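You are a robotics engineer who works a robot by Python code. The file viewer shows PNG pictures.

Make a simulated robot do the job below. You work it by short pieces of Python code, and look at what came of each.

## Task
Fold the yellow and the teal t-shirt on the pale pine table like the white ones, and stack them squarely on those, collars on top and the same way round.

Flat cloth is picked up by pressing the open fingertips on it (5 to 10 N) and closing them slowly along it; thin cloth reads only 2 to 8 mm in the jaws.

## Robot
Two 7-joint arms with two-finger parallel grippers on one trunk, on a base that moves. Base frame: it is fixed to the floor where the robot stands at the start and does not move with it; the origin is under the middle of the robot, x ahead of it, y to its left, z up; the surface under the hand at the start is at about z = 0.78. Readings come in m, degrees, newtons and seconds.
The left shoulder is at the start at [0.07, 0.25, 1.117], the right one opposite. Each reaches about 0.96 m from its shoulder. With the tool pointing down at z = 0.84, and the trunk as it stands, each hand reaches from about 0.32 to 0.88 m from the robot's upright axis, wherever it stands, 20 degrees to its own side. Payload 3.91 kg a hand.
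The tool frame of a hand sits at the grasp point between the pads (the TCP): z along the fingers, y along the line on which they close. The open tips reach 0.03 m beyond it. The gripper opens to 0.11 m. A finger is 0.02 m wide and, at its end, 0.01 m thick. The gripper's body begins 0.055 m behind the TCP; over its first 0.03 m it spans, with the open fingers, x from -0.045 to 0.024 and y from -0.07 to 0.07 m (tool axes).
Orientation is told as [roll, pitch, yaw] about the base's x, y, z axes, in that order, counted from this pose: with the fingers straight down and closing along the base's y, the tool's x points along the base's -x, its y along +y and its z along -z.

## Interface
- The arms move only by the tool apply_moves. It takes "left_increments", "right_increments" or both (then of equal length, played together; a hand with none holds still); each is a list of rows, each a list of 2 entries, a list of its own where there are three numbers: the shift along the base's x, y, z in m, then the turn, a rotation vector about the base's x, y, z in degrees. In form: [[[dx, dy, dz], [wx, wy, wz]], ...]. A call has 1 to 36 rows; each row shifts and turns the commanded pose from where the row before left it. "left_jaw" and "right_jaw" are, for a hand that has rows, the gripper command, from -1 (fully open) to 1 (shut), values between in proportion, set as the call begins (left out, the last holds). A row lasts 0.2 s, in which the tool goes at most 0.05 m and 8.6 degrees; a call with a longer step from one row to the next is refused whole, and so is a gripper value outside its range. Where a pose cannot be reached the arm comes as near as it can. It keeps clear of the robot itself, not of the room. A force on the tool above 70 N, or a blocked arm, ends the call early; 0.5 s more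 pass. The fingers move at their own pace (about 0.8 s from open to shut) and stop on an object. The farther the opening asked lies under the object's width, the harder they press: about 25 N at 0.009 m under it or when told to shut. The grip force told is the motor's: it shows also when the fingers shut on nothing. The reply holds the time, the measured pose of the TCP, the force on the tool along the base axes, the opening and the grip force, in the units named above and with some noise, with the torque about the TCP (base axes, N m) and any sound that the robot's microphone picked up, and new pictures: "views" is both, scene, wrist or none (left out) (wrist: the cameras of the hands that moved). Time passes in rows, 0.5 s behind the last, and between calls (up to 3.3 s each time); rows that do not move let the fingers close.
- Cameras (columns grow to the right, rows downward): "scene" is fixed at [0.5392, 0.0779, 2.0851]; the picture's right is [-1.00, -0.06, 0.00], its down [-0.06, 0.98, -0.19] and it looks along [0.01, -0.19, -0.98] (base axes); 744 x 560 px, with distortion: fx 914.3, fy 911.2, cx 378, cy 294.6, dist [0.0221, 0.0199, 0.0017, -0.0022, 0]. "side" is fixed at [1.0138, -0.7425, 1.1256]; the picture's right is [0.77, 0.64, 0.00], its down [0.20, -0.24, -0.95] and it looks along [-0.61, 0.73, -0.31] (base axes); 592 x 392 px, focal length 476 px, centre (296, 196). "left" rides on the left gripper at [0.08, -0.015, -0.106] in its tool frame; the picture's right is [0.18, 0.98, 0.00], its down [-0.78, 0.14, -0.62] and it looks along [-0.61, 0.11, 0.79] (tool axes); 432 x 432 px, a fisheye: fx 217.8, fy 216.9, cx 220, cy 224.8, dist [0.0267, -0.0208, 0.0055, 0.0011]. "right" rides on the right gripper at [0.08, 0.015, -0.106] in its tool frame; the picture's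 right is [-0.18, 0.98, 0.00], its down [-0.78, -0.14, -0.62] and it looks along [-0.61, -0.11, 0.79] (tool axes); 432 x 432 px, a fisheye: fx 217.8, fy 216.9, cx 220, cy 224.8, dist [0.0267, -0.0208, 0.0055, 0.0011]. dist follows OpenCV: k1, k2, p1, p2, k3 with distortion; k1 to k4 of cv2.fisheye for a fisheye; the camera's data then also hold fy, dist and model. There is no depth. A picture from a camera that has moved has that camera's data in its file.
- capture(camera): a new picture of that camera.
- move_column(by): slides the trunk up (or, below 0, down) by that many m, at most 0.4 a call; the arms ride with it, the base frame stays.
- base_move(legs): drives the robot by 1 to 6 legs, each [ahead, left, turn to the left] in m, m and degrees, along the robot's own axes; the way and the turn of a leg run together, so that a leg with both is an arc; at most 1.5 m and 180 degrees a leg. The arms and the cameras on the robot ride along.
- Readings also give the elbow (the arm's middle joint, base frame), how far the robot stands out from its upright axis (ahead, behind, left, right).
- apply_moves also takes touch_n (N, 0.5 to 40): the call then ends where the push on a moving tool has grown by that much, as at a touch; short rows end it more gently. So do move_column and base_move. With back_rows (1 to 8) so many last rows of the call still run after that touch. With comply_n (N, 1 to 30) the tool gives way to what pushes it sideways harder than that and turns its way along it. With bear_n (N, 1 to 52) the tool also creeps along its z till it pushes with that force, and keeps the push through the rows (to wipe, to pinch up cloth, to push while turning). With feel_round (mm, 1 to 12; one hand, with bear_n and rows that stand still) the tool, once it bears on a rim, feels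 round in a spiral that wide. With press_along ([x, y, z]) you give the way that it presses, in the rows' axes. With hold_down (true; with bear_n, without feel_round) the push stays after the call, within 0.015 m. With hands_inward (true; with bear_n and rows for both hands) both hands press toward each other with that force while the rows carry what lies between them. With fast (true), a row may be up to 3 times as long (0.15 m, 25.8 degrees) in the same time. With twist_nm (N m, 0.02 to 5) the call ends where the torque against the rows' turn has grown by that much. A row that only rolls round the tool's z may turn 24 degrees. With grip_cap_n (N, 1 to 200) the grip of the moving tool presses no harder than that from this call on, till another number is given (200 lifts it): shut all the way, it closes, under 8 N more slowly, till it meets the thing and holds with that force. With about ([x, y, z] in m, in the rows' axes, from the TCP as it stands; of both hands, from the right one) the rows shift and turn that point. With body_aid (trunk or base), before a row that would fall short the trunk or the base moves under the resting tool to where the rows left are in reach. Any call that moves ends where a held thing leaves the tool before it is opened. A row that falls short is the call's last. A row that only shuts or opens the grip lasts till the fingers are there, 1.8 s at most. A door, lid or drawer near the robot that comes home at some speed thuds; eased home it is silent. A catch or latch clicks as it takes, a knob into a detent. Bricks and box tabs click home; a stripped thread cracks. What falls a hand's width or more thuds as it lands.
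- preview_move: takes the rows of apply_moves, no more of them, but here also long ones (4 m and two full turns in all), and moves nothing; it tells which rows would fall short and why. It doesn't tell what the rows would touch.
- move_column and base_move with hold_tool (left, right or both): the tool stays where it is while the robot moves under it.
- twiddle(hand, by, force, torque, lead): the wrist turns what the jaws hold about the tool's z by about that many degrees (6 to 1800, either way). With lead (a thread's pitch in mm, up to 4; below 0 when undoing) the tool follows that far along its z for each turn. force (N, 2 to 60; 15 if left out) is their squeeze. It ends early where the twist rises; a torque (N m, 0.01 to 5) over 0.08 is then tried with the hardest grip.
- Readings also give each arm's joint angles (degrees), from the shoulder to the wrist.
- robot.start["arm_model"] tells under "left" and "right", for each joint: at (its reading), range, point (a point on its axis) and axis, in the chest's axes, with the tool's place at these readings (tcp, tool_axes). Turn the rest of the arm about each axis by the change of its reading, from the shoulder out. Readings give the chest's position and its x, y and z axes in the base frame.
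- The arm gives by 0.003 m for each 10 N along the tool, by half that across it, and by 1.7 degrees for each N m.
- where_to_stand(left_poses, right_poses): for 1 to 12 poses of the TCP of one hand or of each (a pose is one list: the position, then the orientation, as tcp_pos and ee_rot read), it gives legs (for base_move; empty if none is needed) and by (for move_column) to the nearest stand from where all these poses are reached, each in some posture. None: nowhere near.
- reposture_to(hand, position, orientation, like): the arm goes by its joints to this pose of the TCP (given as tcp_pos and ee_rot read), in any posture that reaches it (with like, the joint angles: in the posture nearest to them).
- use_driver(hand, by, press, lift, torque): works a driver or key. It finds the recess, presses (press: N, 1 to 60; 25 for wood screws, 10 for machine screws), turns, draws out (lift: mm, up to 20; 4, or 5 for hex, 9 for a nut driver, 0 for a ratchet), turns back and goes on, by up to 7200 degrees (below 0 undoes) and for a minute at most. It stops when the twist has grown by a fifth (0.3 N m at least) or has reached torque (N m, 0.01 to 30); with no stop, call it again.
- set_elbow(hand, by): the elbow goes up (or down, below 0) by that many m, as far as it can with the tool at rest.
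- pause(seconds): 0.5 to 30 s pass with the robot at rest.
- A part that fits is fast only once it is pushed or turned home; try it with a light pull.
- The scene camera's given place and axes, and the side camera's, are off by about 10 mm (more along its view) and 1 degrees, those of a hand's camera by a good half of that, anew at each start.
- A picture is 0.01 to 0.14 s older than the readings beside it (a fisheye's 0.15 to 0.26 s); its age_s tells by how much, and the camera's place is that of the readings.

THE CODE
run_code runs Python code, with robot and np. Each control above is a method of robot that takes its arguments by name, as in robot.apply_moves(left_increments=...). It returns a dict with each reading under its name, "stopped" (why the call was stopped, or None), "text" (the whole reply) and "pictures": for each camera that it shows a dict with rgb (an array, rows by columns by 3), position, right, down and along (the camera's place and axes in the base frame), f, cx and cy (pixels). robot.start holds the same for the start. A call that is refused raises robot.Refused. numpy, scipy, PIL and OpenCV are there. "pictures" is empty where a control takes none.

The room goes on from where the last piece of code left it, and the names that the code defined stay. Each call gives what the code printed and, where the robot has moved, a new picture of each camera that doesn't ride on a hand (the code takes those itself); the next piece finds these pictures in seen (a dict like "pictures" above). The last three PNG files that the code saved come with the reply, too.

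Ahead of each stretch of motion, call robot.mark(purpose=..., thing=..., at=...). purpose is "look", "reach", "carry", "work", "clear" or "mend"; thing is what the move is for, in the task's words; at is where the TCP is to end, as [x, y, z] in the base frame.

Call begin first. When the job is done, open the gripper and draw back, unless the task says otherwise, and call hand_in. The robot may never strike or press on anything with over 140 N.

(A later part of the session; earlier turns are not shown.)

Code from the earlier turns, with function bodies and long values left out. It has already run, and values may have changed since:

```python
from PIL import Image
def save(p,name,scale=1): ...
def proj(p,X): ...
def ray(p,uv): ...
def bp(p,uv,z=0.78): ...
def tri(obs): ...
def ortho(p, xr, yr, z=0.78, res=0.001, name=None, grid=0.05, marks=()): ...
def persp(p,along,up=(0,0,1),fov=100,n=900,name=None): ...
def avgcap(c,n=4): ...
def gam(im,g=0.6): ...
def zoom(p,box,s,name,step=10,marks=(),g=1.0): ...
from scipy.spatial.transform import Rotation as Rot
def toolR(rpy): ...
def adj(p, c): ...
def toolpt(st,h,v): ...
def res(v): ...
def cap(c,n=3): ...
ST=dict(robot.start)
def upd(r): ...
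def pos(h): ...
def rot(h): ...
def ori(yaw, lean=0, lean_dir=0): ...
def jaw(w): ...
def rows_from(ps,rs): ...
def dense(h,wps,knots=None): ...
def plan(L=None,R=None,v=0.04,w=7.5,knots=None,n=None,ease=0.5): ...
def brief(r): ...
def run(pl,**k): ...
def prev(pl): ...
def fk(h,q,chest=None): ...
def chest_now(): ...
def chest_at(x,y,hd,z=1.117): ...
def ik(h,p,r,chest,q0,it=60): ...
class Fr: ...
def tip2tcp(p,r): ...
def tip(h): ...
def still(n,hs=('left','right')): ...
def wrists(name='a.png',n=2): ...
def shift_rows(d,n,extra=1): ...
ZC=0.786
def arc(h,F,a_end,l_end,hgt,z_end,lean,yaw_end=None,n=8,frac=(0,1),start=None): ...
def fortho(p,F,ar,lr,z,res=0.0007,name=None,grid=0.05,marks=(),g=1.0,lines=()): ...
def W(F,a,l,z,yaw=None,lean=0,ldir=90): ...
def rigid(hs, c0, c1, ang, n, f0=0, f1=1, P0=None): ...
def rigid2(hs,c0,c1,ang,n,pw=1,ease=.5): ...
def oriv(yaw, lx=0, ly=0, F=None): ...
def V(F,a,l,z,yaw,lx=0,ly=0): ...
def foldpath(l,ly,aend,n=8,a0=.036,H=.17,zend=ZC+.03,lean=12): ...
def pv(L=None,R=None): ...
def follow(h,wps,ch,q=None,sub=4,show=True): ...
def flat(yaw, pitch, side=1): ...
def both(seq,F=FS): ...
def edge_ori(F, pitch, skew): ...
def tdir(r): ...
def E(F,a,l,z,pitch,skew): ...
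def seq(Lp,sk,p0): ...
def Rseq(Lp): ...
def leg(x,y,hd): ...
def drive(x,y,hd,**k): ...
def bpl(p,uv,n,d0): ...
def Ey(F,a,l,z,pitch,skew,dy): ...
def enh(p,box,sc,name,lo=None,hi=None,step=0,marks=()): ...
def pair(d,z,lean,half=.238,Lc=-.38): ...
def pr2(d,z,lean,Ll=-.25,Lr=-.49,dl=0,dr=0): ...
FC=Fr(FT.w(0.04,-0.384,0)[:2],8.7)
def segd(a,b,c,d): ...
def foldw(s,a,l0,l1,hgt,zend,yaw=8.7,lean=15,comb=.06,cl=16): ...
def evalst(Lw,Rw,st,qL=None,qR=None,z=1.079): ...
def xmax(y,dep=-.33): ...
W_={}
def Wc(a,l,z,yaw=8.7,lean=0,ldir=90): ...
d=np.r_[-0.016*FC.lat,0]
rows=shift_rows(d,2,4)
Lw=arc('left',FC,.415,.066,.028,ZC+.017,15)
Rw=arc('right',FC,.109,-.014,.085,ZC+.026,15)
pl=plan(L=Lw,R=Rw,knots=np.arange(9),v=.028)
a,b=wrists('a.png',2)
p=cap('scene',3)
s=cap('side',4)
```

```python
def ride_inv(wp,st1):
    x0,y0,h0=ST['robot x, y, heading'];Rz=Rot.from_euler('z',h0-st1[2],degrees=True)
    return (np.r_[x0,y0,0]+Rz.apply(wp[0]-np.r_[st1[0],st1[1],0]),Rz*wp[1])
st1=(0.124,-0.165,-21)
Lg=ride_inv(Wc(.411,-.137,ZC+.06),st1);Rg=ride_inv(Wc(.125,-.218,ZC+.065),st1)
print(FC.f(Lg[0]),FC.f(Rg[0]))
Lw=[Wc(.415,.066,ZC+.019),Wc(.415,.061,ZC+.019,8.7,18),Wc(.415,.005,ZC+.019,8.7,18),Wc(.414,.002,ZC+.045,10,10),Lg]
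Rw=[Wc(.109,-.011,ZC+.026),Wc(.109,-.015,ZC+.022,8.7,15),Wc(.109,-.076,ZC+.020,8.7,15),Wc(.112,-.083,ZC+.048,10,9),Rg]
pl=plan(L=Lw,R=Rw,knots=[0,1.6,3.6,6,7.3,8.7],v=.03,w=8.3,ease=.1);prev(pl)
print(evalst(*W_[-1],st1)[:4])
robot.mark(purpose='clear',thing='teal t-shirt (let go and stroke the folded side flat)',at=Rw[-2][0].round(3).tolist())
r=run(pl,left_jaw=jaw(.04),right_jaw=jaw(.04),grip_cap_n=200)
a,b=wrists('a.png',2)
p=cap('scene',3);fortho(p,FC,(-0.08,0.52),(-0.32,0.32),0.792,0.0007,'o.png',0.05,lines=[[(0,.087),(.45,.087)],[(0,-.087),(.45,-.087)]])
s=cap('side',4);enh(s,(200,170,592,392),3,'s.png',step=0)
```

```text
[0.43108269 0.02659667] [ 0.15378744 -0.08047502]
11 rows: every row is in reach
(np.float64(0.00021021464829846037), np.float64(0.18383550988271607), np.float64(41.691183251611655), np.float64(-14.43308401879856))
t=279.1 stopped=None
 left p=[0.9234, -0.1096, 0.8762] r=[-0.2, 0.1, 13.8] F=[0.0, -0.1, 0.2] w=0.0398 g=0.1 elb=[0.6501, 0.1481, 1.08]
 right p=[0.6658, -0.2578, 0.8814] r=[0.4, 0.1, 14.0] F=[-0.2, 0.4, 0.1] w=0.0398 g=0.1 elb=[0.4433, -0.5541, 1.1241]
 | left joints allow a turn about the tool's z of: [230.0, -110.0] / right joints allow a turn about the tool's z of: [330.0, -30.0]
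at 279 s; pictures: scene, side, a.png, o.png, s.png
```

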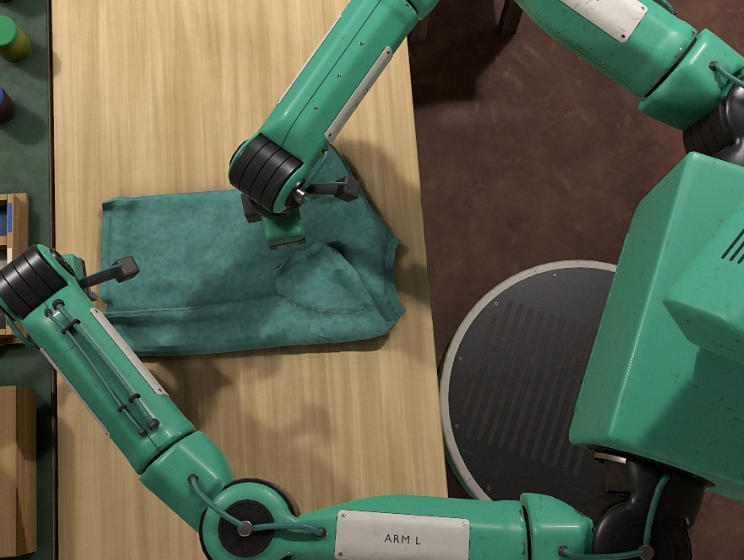

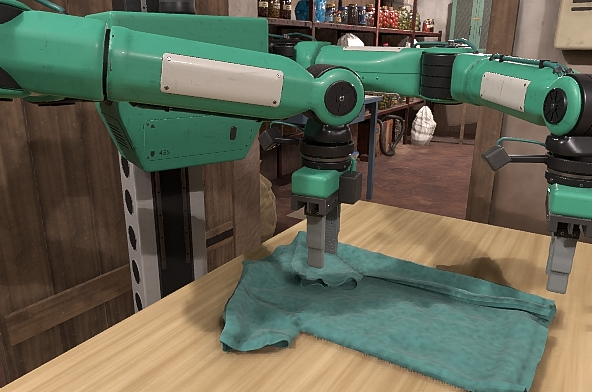

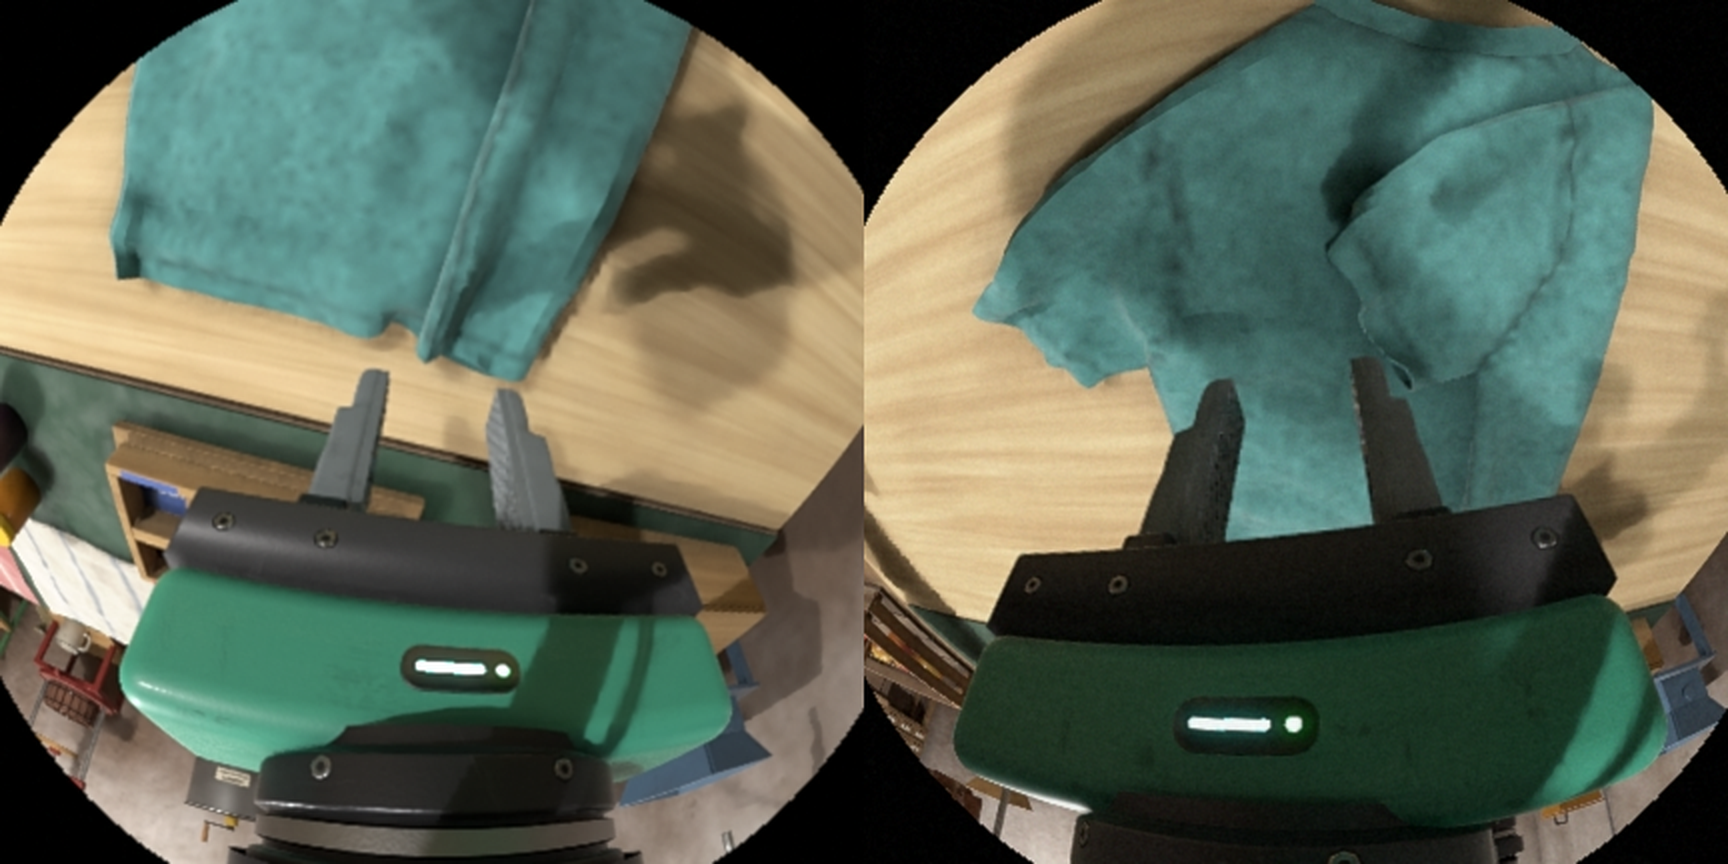

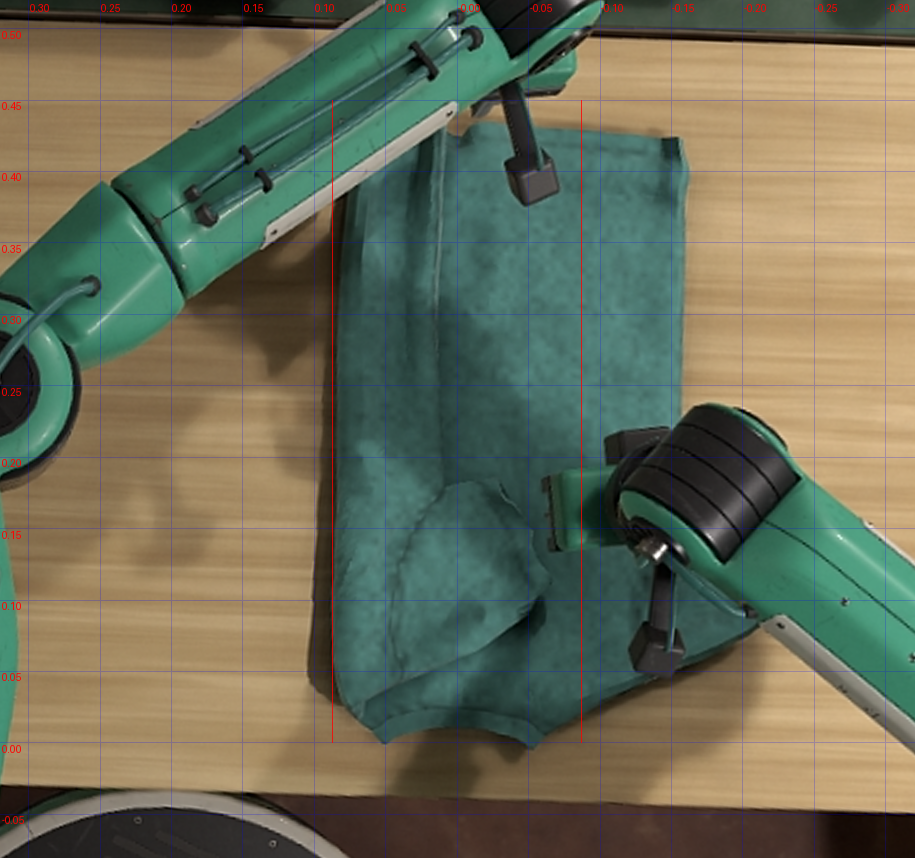

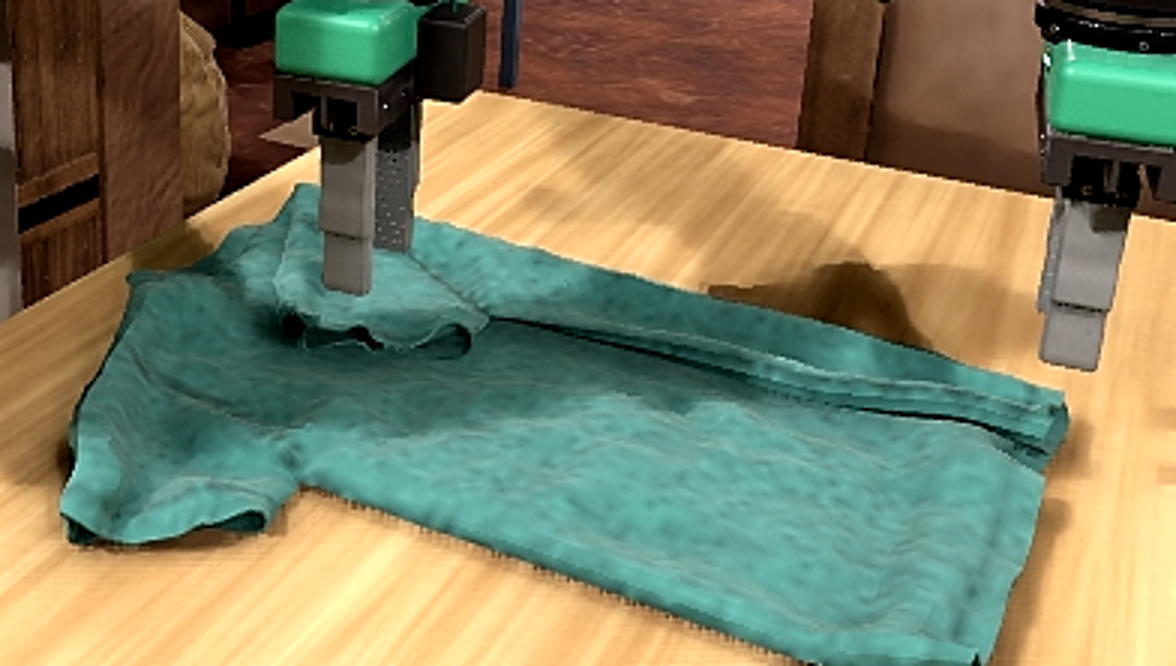

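```python
robot.mark(purpose='reach',thing='teal t-shirt (right hem corner and right sleeve)',at=Wc(.125,-.218,ZC+.065)[0].round(3).tolist())
r=drive(*st1)
print(FC.f(tip('left')),FC.f(tip('right')))
a,b=wrists('a.png',3)
I1=fortho(a,FC,(0.26,0.47),(-0.2,0.11),0.792,0.0004,None,0.02,g=.8,marks=[FC.f(tip('left'))])
I2=fortho(b,FC,(-0.02,0.19),(-0.29,0.02),0.792,0.0004,None,0.02,g=.8,marks=[FC.f(tip('right'))])
Image.fromarray(np.vstack([np.asarray(I1)[:520,:770],np.asarray(I2)[:520,:770]])).save('c.png')
p=cap('scene',3);fortho(p,FC,(-0.08,0.52),(-0.32,0.32),0.792,0.0007,'o.png',0.05,lines=[[(0,.087),(.45,.087)],[(0,-.087),(.45,-.087)]])
```

```text
t=280.6 stopped=None
 left p=[0.9285, -0.2767, 0.8753] r=[0.1, 0.1, 8.4] F=[0.0, -0.4, 0.2] w=0.0398 g=0.1 elb=[0.6801, 0.0041, 1.0789]
 right p=[0.6582, -0.4002, 0.8809] r=[0.3, 0.0, 8.6] F=[-0.2, 0.3, 0.6] w=0.0398 g=0.0 elb=[0.409, -0.6728, 1.1241]
[0.1266, -0.1638, -21.4] [0.1295, -0.1679, 1.0784]
[ 0.4109801  -0.13885614] [ 0.12516185 -0.21994489]
at 281 s; pictures: scene, side, a.png, c.png, o.png
```

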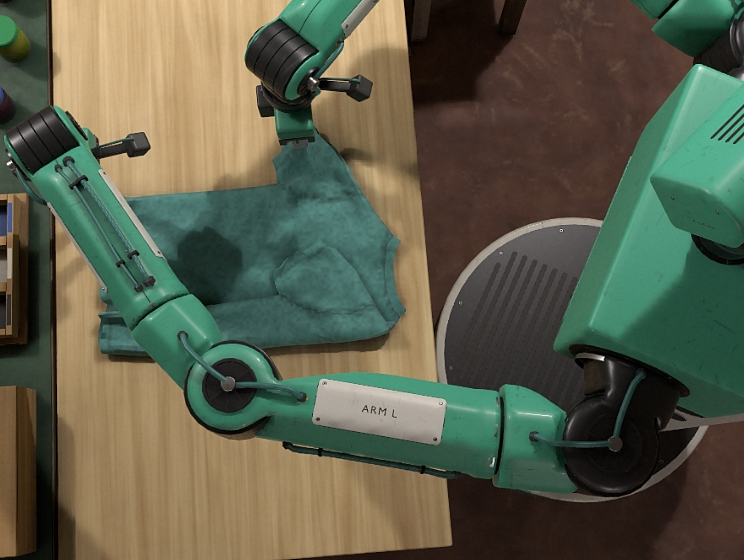

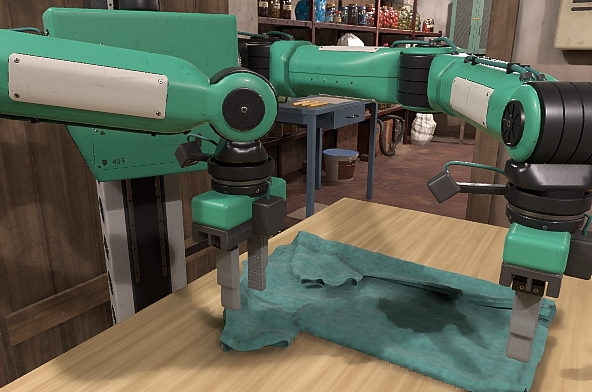

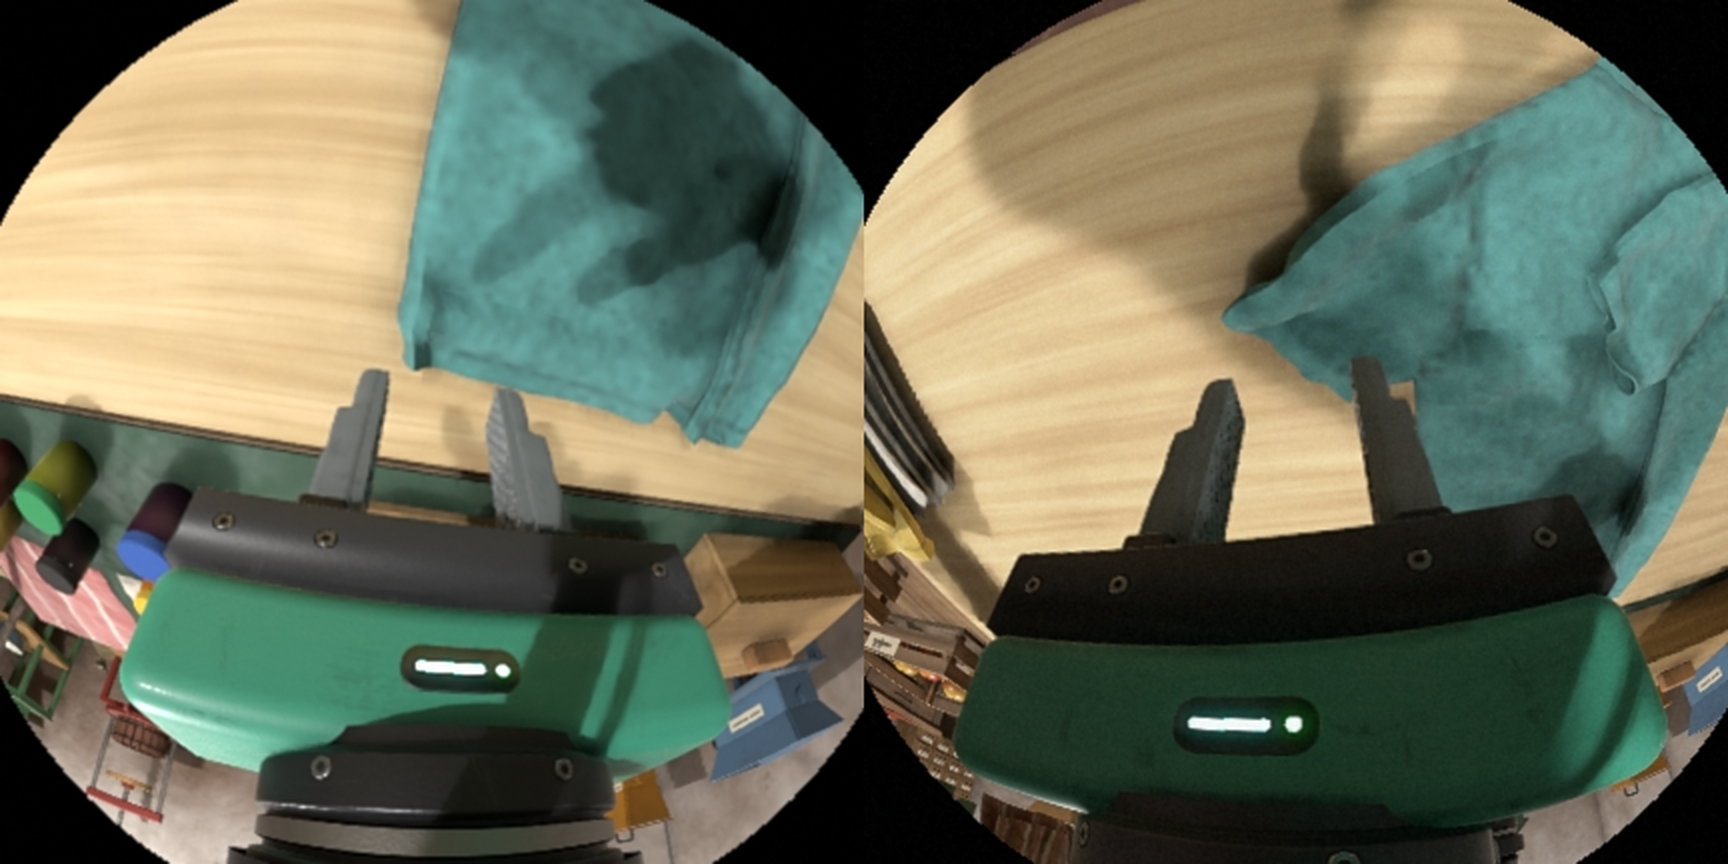

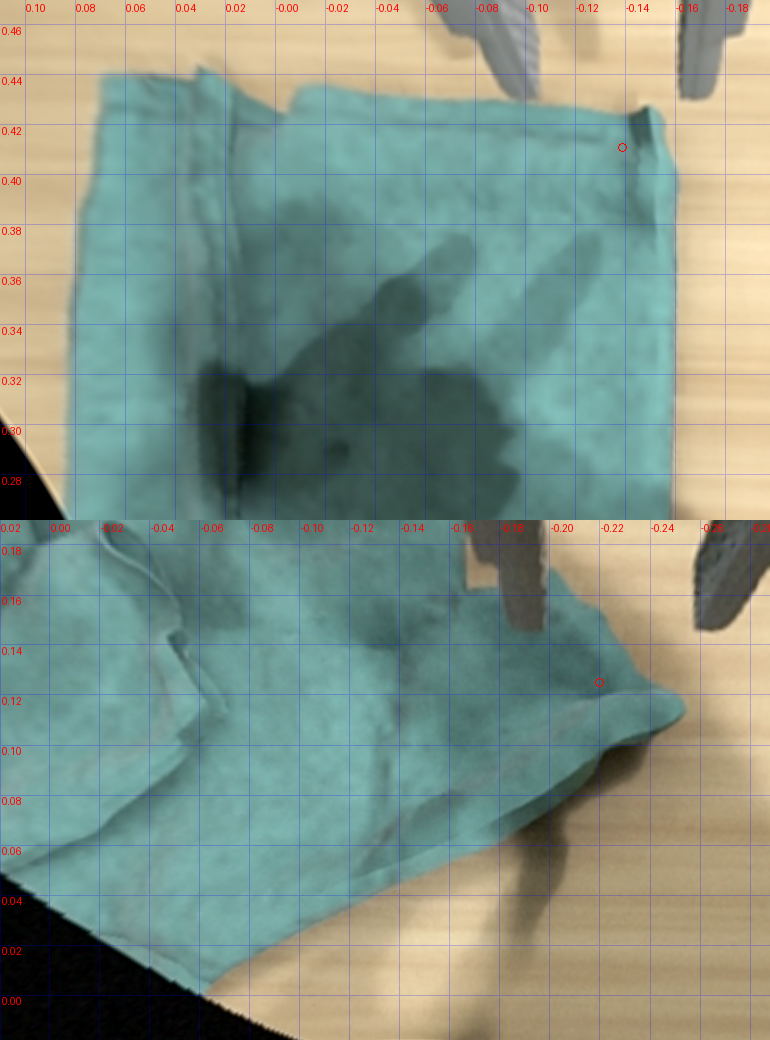

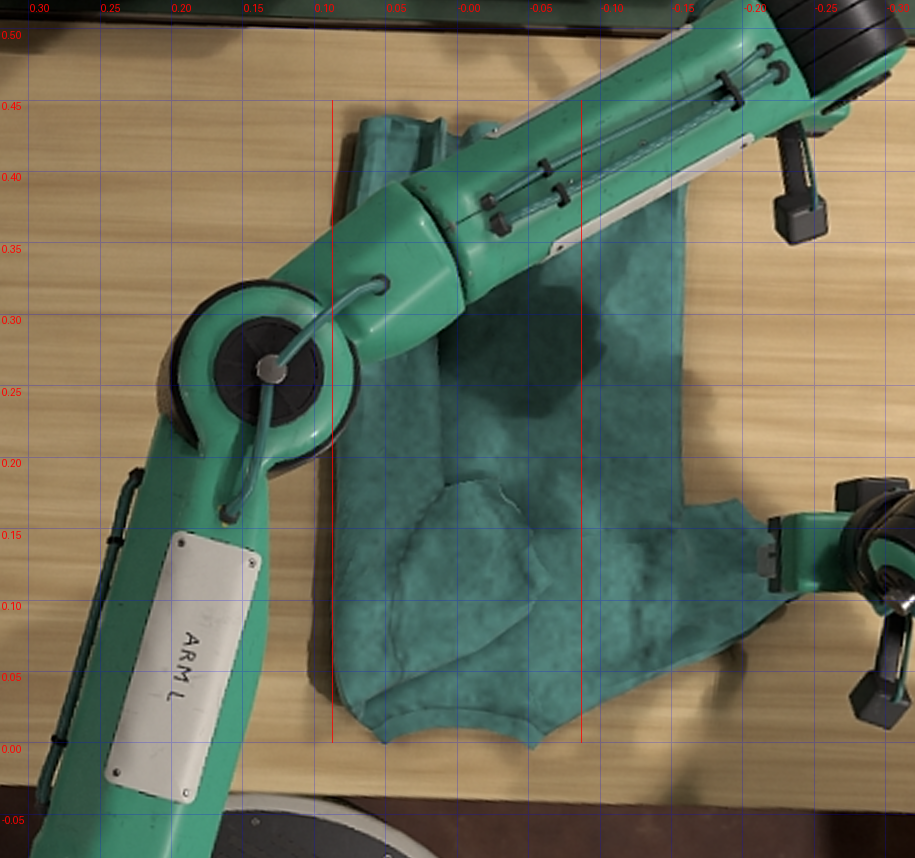

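```python
Lw=[Wc(.406,-.138,ZC+.028),Wc(.405,-.138,ZC+.005)];Rw=[Wc(.122,-.218,ZC+.03),Wc(.112,-.218,ZC+.005)]
robot.mark(purpose='reach',thing='teal t-shirt (right hem corner and right sleeve)',at=Rw[-1][0].round(3).tolist())
r=run(plan(L=Lw,R=Rw,knots=[0,1,2],v=.02,ease=.7))
r=run(still(5),bear_n=7)
a0,b0=wrists('c.png',2)
d=np.r_[0.016*FC.lat,0]
rows=shift_rows(d,2,4)
robot.mark(purpose='work',thing='teal t-shirt (pinch the right side)',at=(pos('right')+d).round(3).tolist())
r=run({'left_increments':rows,'right_increments':rows},bear_n=7,left_jaw=1,right_jaw=1,grip_cap_n=25)
a,b=wrists('a.png',2)
print(FC.f(tip('left')),FC.f(tip('right')),tip('left')[2],tip('right')[2])
p=cap('scene',3);fortho(p,FC,(-0.08,0.52),(-0.32,0.32),0.792,0.0007,'o.png',0.05)
Lw=arc('left',FC,.407,-.068,.028,ZC+.018,15);Rw=arc('right',FC,.109,.018,.088,ZC+.03,15)
pv(Lw+[Wc(.407,-.064,ZC+.021,8.7,-18),Wc(.407,-.004,ZC+.021,8.7,-18)],Rw+[Wc(.109,.022,ZC+.028,8.7,-15),Wc(.109,.08,ZC+.026,8.7,-15)])
```

```text
t=282.5 stopped=None
 left p=[0.9219, -0.2757, 0.8213] r=[0.0, 0.0, 8.4] F=[-0.1, -0.2, 0.1] w=0.0398 g=0.1 elb=[0.6789, 0.007, 1.0499]
 right p=[0.6451, -0.3993, 0.8219] r=[0.2, -0.1, 8.6] F=[-0.1, 0.2, 0.8] w=0.0398 g=0.0 elb=[0.4081, -0.6771, 1.093]
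 | left joints allow a turn about the tool's z of: [230.0, -110.0] / right joints allow a turn about the tool's z of: [310.0, -30.0]
t=283.8 stopped=None
 left p=[0.9217, -0.2764, 0.816] r=[0.1, -0.1, 8.5] F=[-0.6, 0.1, 7.4] w=0.0398 g=0.3 elb=[0.6781, 0.0038, 1.0459]
 right p=[0.645, -0.3988, 0.817] r=[0.1, -0.2, 8.6] F=[0.9, 0.5, 7.6] w=0.0398 g=0.1 elb=[0.4089, -0.676, 1.0899]
 | left joints allow a turn about the tool's z of: [230.0, -110.0] / right joints allow a turn about the tool's z of: [310.0, -30.0]
t=285.4 stopped=None
 left p=[0.9193, -0.2602, 0.8161] r=[-0.1, -0.1, 8.6] F=[1.4, -0.9, 6.9] w=0.0035 g=24.8 elb=[0.6791, 0.0248, 1.046]
 right p=[0.6428, -0.383, 0.8169] r=[-0.3, -0.2, 8.5] F=[-0.2, -0.3, 7.8] w=0.0039 g=7.7 elb=[0.4169, -0.666, 1.09]
 | left joints allow a turn about the tool's z of: [230.0, -110.0] / right joints allow a turn about the tool's z of: [300.0, -30.0]
[ 0.40448611 -0.12125947] [ 0.11264462 -0.2009279 ] 0.7861000913851331 0.7869005940003381
10 rows: every row is in reach
at 285 s; pictures: scene, side, c.png, a.png, o.png
```

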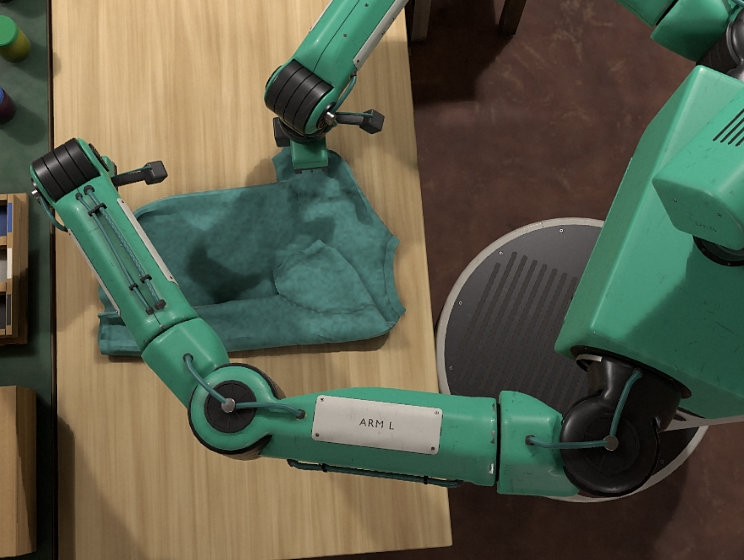

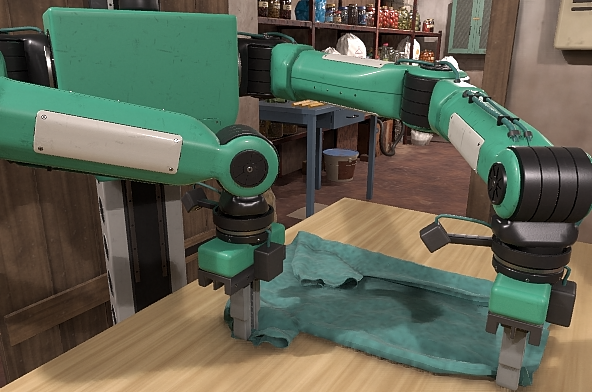

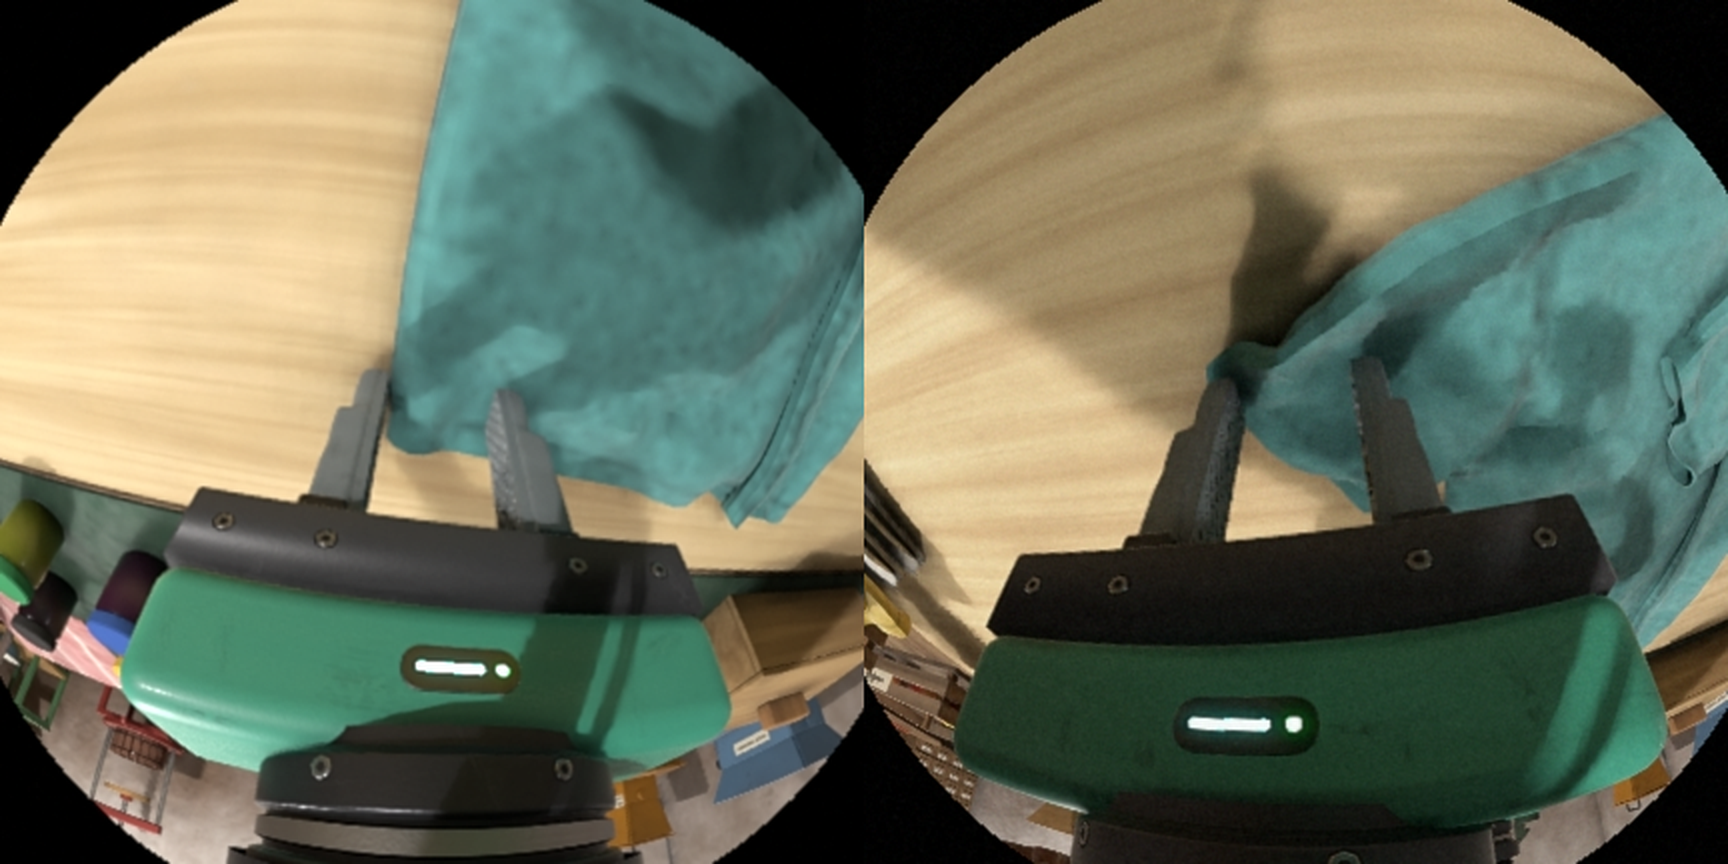

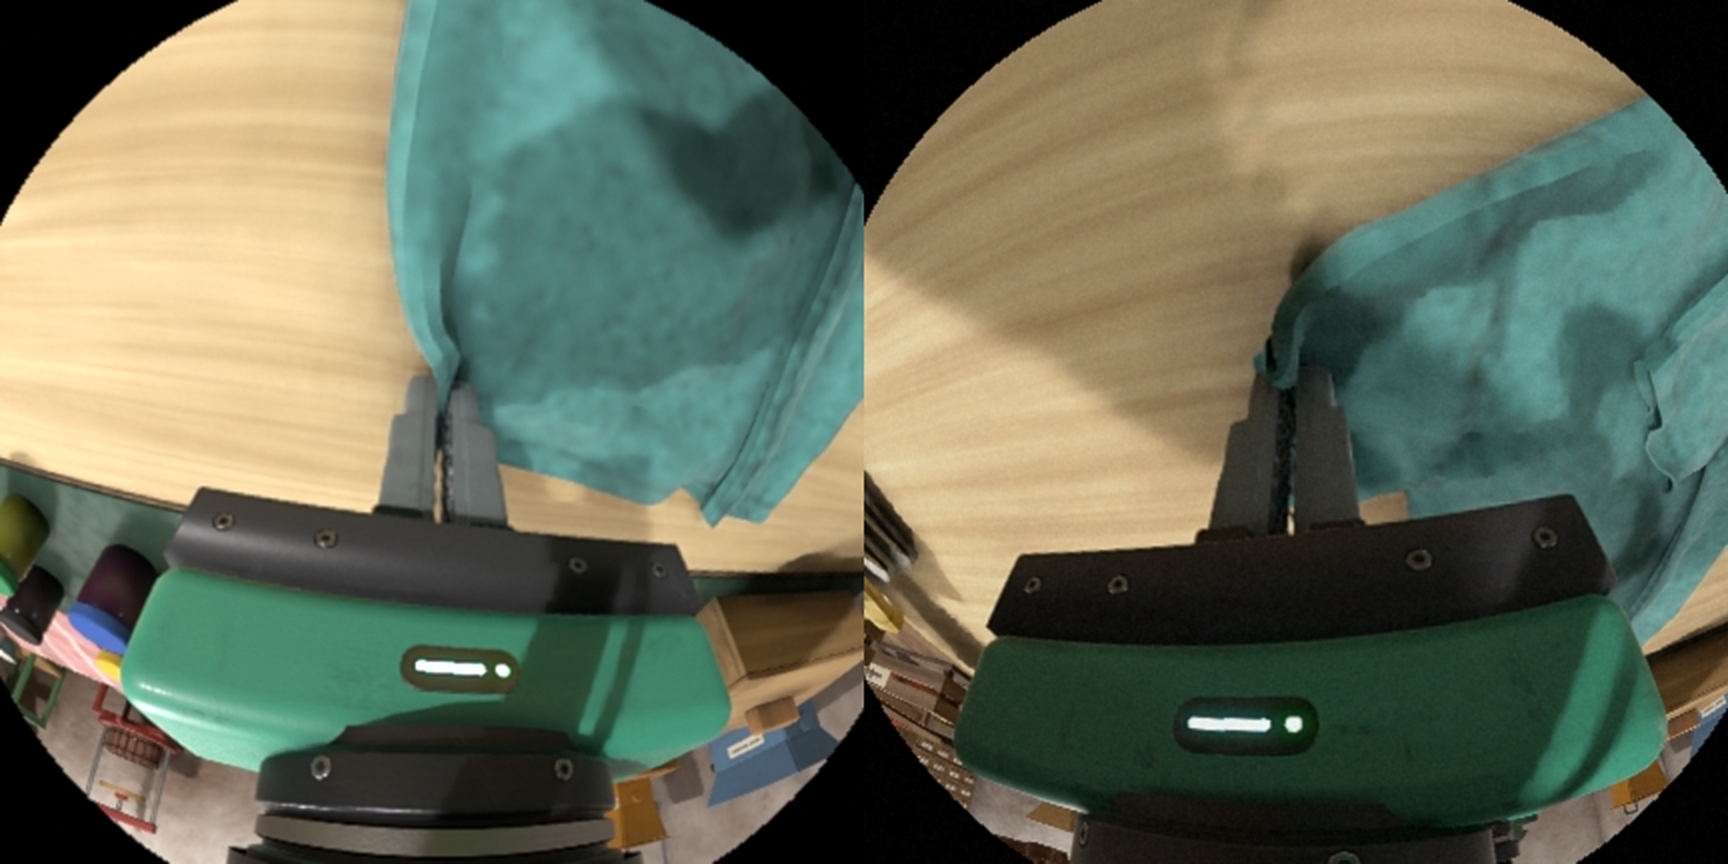

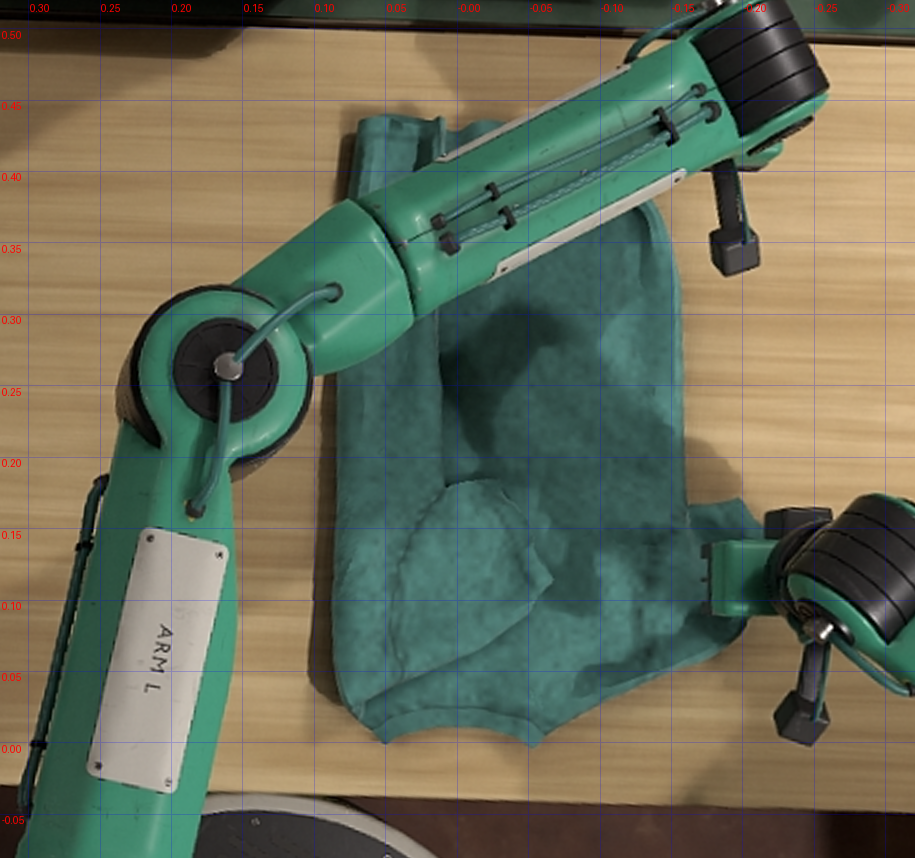

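```python
Lw=arc('left',FC,.409,-.069,.028,ZC+.018,15);Rw=arc('right',FC,.110,.013,.09,ZC+.032,13)
pl=plan(L=Lw,R=Rw,knots=np.arange(9),v=.028);prev(pl)
robot.mark(purpose='work',thing='teal t-shirt (fold the right side in)',at=Rw[-1][0].round(3).tolist())
r=run(pl)
a,b=wrists('a.png',2)
p=cap('scene',3);fortho(p,FC,(-0.08,0.52),(-0.32,0.32),0.794,0.0007,'o.png',0.05,lines=[[(0,.087),(.45,.087)],[(0,-.087),(.45,-.087)]])
s=cap('side',4);enh(s,(200,170,592,392),3,'s.png',step=0)
```

```text
15 rows: every row is in reach
t=289.5 stopped=None
 left p=[0.9148, -0.1994, 0.8288] r=[-14.8, 0.1, 8.9] F=[-0.8, -0.3, 0.3] w=0.0035 g=25.1 elb=[0.6679, 0.135, 1.033]
 right p=[0.6067, -0.1663, 0.8438] r=[-12.5, 0.1, 9.0] F=[0.4, 0.2, 0.4] w=0.0039 g=7.3 elb=[0.494, -0.47, 1.1239]
 | left joints allow a turn about the tool's z of: [230.0, -110.0] / right joints allow a turn about the tool's z of: [280.0, -60.0]
at 291 s; pictures: scene, side, a.png, o.png, s.png
```

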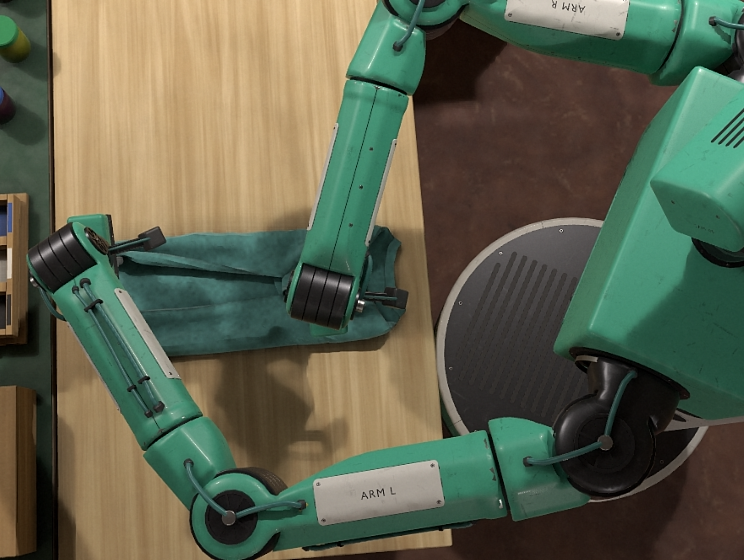

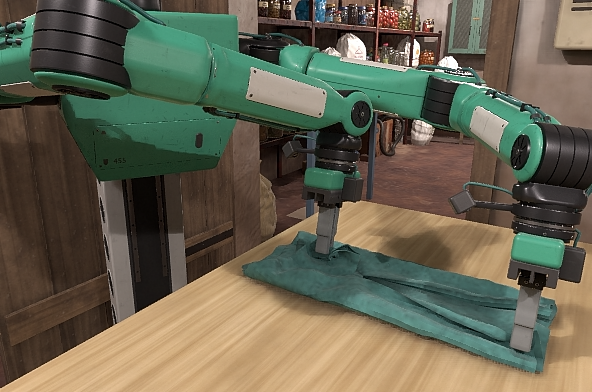

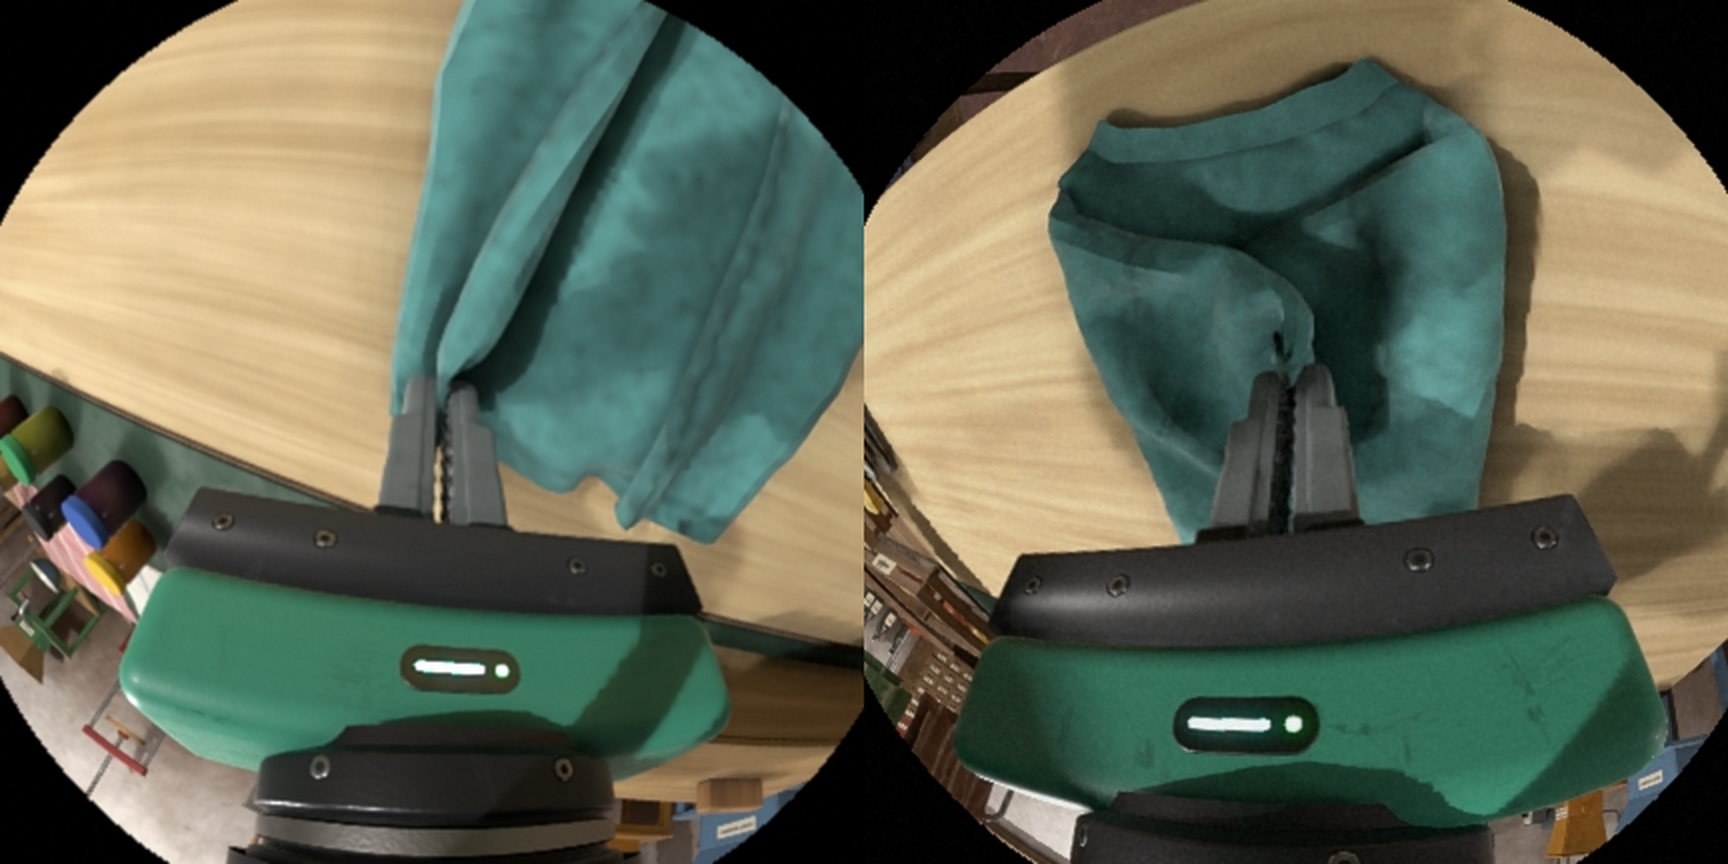

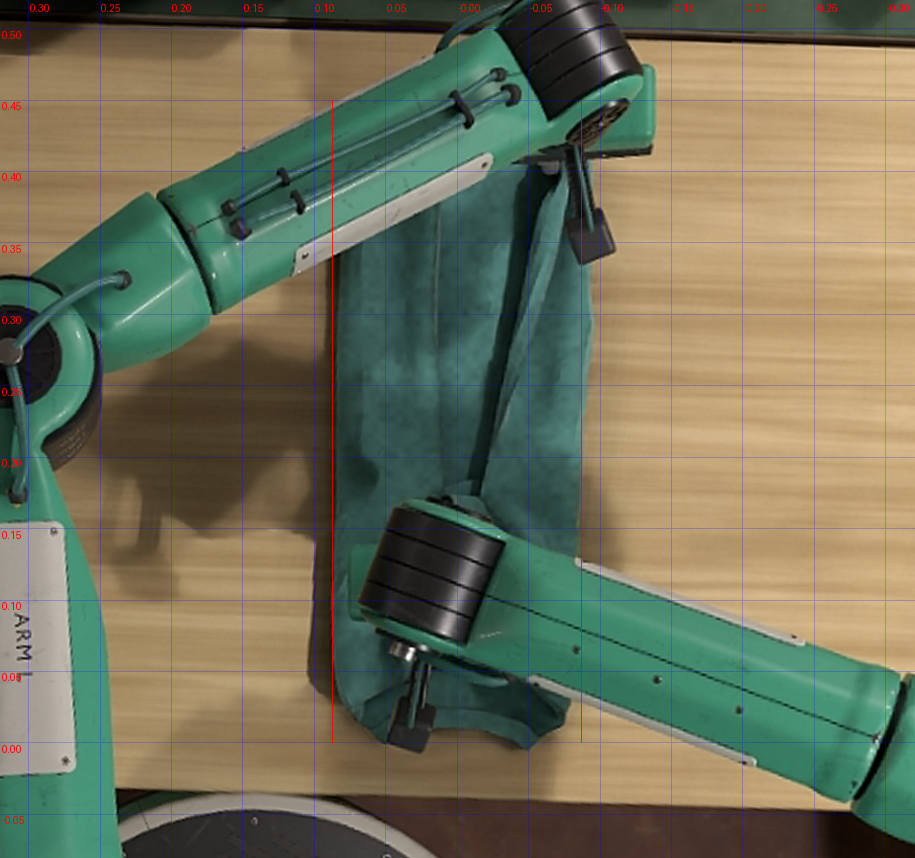

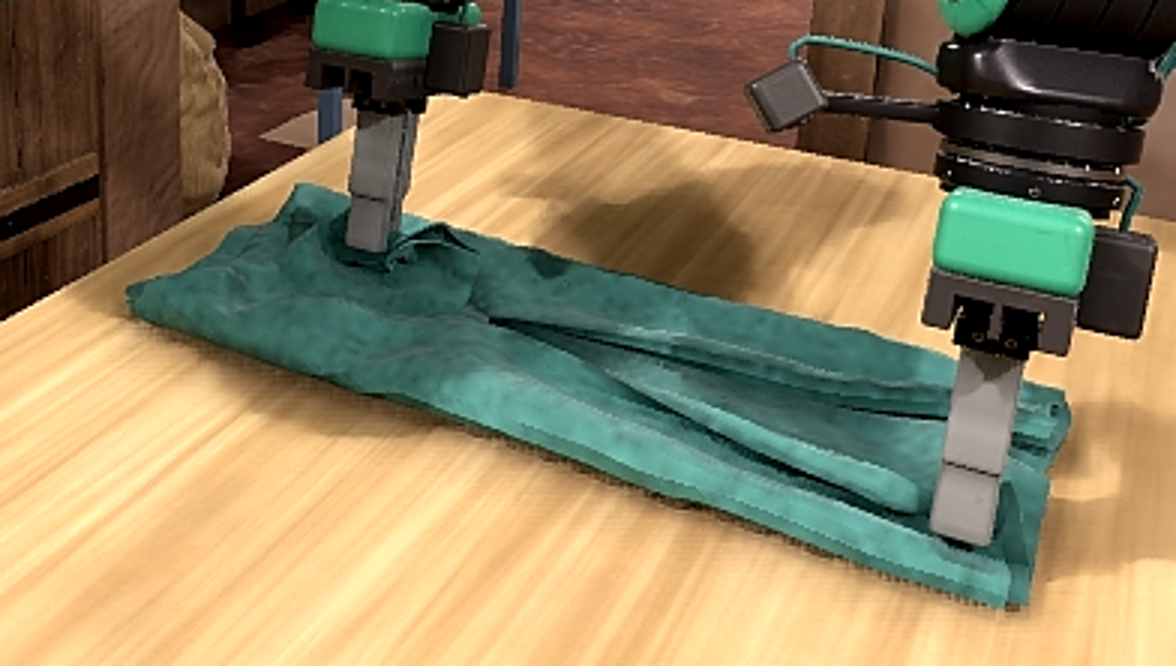

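```python
yw=-81.3
def hf(l,ly):
    seq=[(.415,ZC+.05,0),(.415,ZC,0),(.405,ZC+.05,0),(.385,ZC+.12,0),(.355,ZC+.17,0),(.30,ZC+.185,0),(.23,ZC+.178,2),(.16,ZC+.14,4),(.105,ZC+.085,4),(.075,ZC+.033,4),(.073,ZC+.03,15),(.01,ZC+.03,20),(.005,ZC+.06,20)]
    return [V(FC,a,l,z,yw,lx,ly) for a,z,lx in seq]
HL,HR=hf(.052,10),hf(-.066,-10)
for st in [(0.124,-0.165,-5),(0.124,-0.165,3),(0.124,-0.165,10),(0.125,-0.19,0),(0.125,-0.19,7),(0.13,-0.22,7)]:
    em,dm,el,j2,res=evalst(HL,HR,st,qL=[89,21,-88,70,88,-91,-34],qR=[98,20,-106,64,-77,82,-54])
    print(st,round(em,4),round(dm,3),round(el),round(j2),[max(abs(x[0][5]) for x in res[h]).round() for h in res],[max(x[0][3] for x in res[h]).round() for h in res])
```

```text
(0.124, -0.165, -5) 0.0143 0.128 6 -15 [np.float64(93.0), np.float64(88.0)] [np.float64(124.0), np.float64(115.0)]
(0.124, -0.165, 3) 0.0001 0.128 34 5 [np.float64(93.0), np.float64(86.0)] [np.float64(117.0), np.float64(122.0)]
(0.124, -0.165, 10) 0.0002 0.128 12 -15 [np.float64(93.0), np.float64(85.0)] [np.float64(112.0), np.float64(127.0)]
(0.125, -0.19, 0) 0.0002 0.128 19 -6 [np.float64(93.0), np.float64(87.0)] [np.float64(122.0), np.float64(118.0)]
(0.125, -0.19, 7) 0.0001 0.128 32 -1 [np.float64(93.0), np.float64(85.0)] [np.float64(116.0), np.float64(123.0)]
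(0.13, -0.22, 7) 0.0001 0.128 37 4 [np.float64(93.0), np.float64(85.0)] [np.float64(119.0), np.float64(122.0)]
at 291 s; pictures: none, as the robot has not moved
```

```python
Lw=[Wc(.409,-.070,ZC+.022),Wc(.409,-.066,ZC+.022,8.7,-18),Wc(.409,-.008,ZC+.022,8.7,-18),Wc(.409,.004,ZC+.05,5,-10),Wc(.41,.03,ZC+.07,-36,0),V(FC,.413,.05,ZC+.06,yw,0,10)]
Rw=[Wc(.110,.007,ZC+.032),Wc(.110,.011,ZC+.030,8.7,-15),Wc(.110,.074,ZC+.028,8.7,-15),Wc(.115,.08,ZC+.06,5,-10),Wc(.16,.0,ZC+.09,-36,-6),V(FC,.23,-.075,ZC+.085,yw,0,-10)]
pl=plan(L=Lw,R=Rw,knots=[0,1.7,3.7,6,7.4,12.4,17.8],v=.035,w=8.4,ease=.1);prev(pl)
robot.mark(purpose='clear',thing='teal t-shirt (let go and stroke the folded side flat)',at=Rw[3][0].round(3).tolist())
r=run(pl,left_jaw=jaw(.042),right_jaw=jaw(.042),grip_cap_n=200)
a,b=wrists('a.png',2)
p=cap('scene',3);fortho(p,FC,(-0.08,0.52),(-0.32,0.32),0.794,0.0007,'o.png',0.05,lines=[[(0,.087),(.45,.087)],[(0,-.087),(.45,-.087)]])
s=cap('side',4);enh(s,(200,170,592,392),3,'s.png',step=0)
```

```text
20 rows: every row is in reach
t=295.3 stopped=None
 left p=[0.9013, -0.0848, 0.8755] r=[-0.2, -10.0, -81.3] F=[-0.3, -0.3, 0.5] w=0.0417 g=0.1 elb=[0.64, 0.2191, 1.0641]
 right p=[0.7413, -0.2455, 0.9003] r=[-0.5, 10.1, -81.3] F=[0.2, 0.2, 0.7] w=0.0417 g=0.0 elb=[0.4801, -0.539, 1.1149]
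 | left joints allow a turn about the tool's z of: [140.0, -200.0] / right joints allow a turn about the tool's z of: [250.0, -120.0]
at 295 s; pictures: scene, side, a.png, o.png, s.png
```

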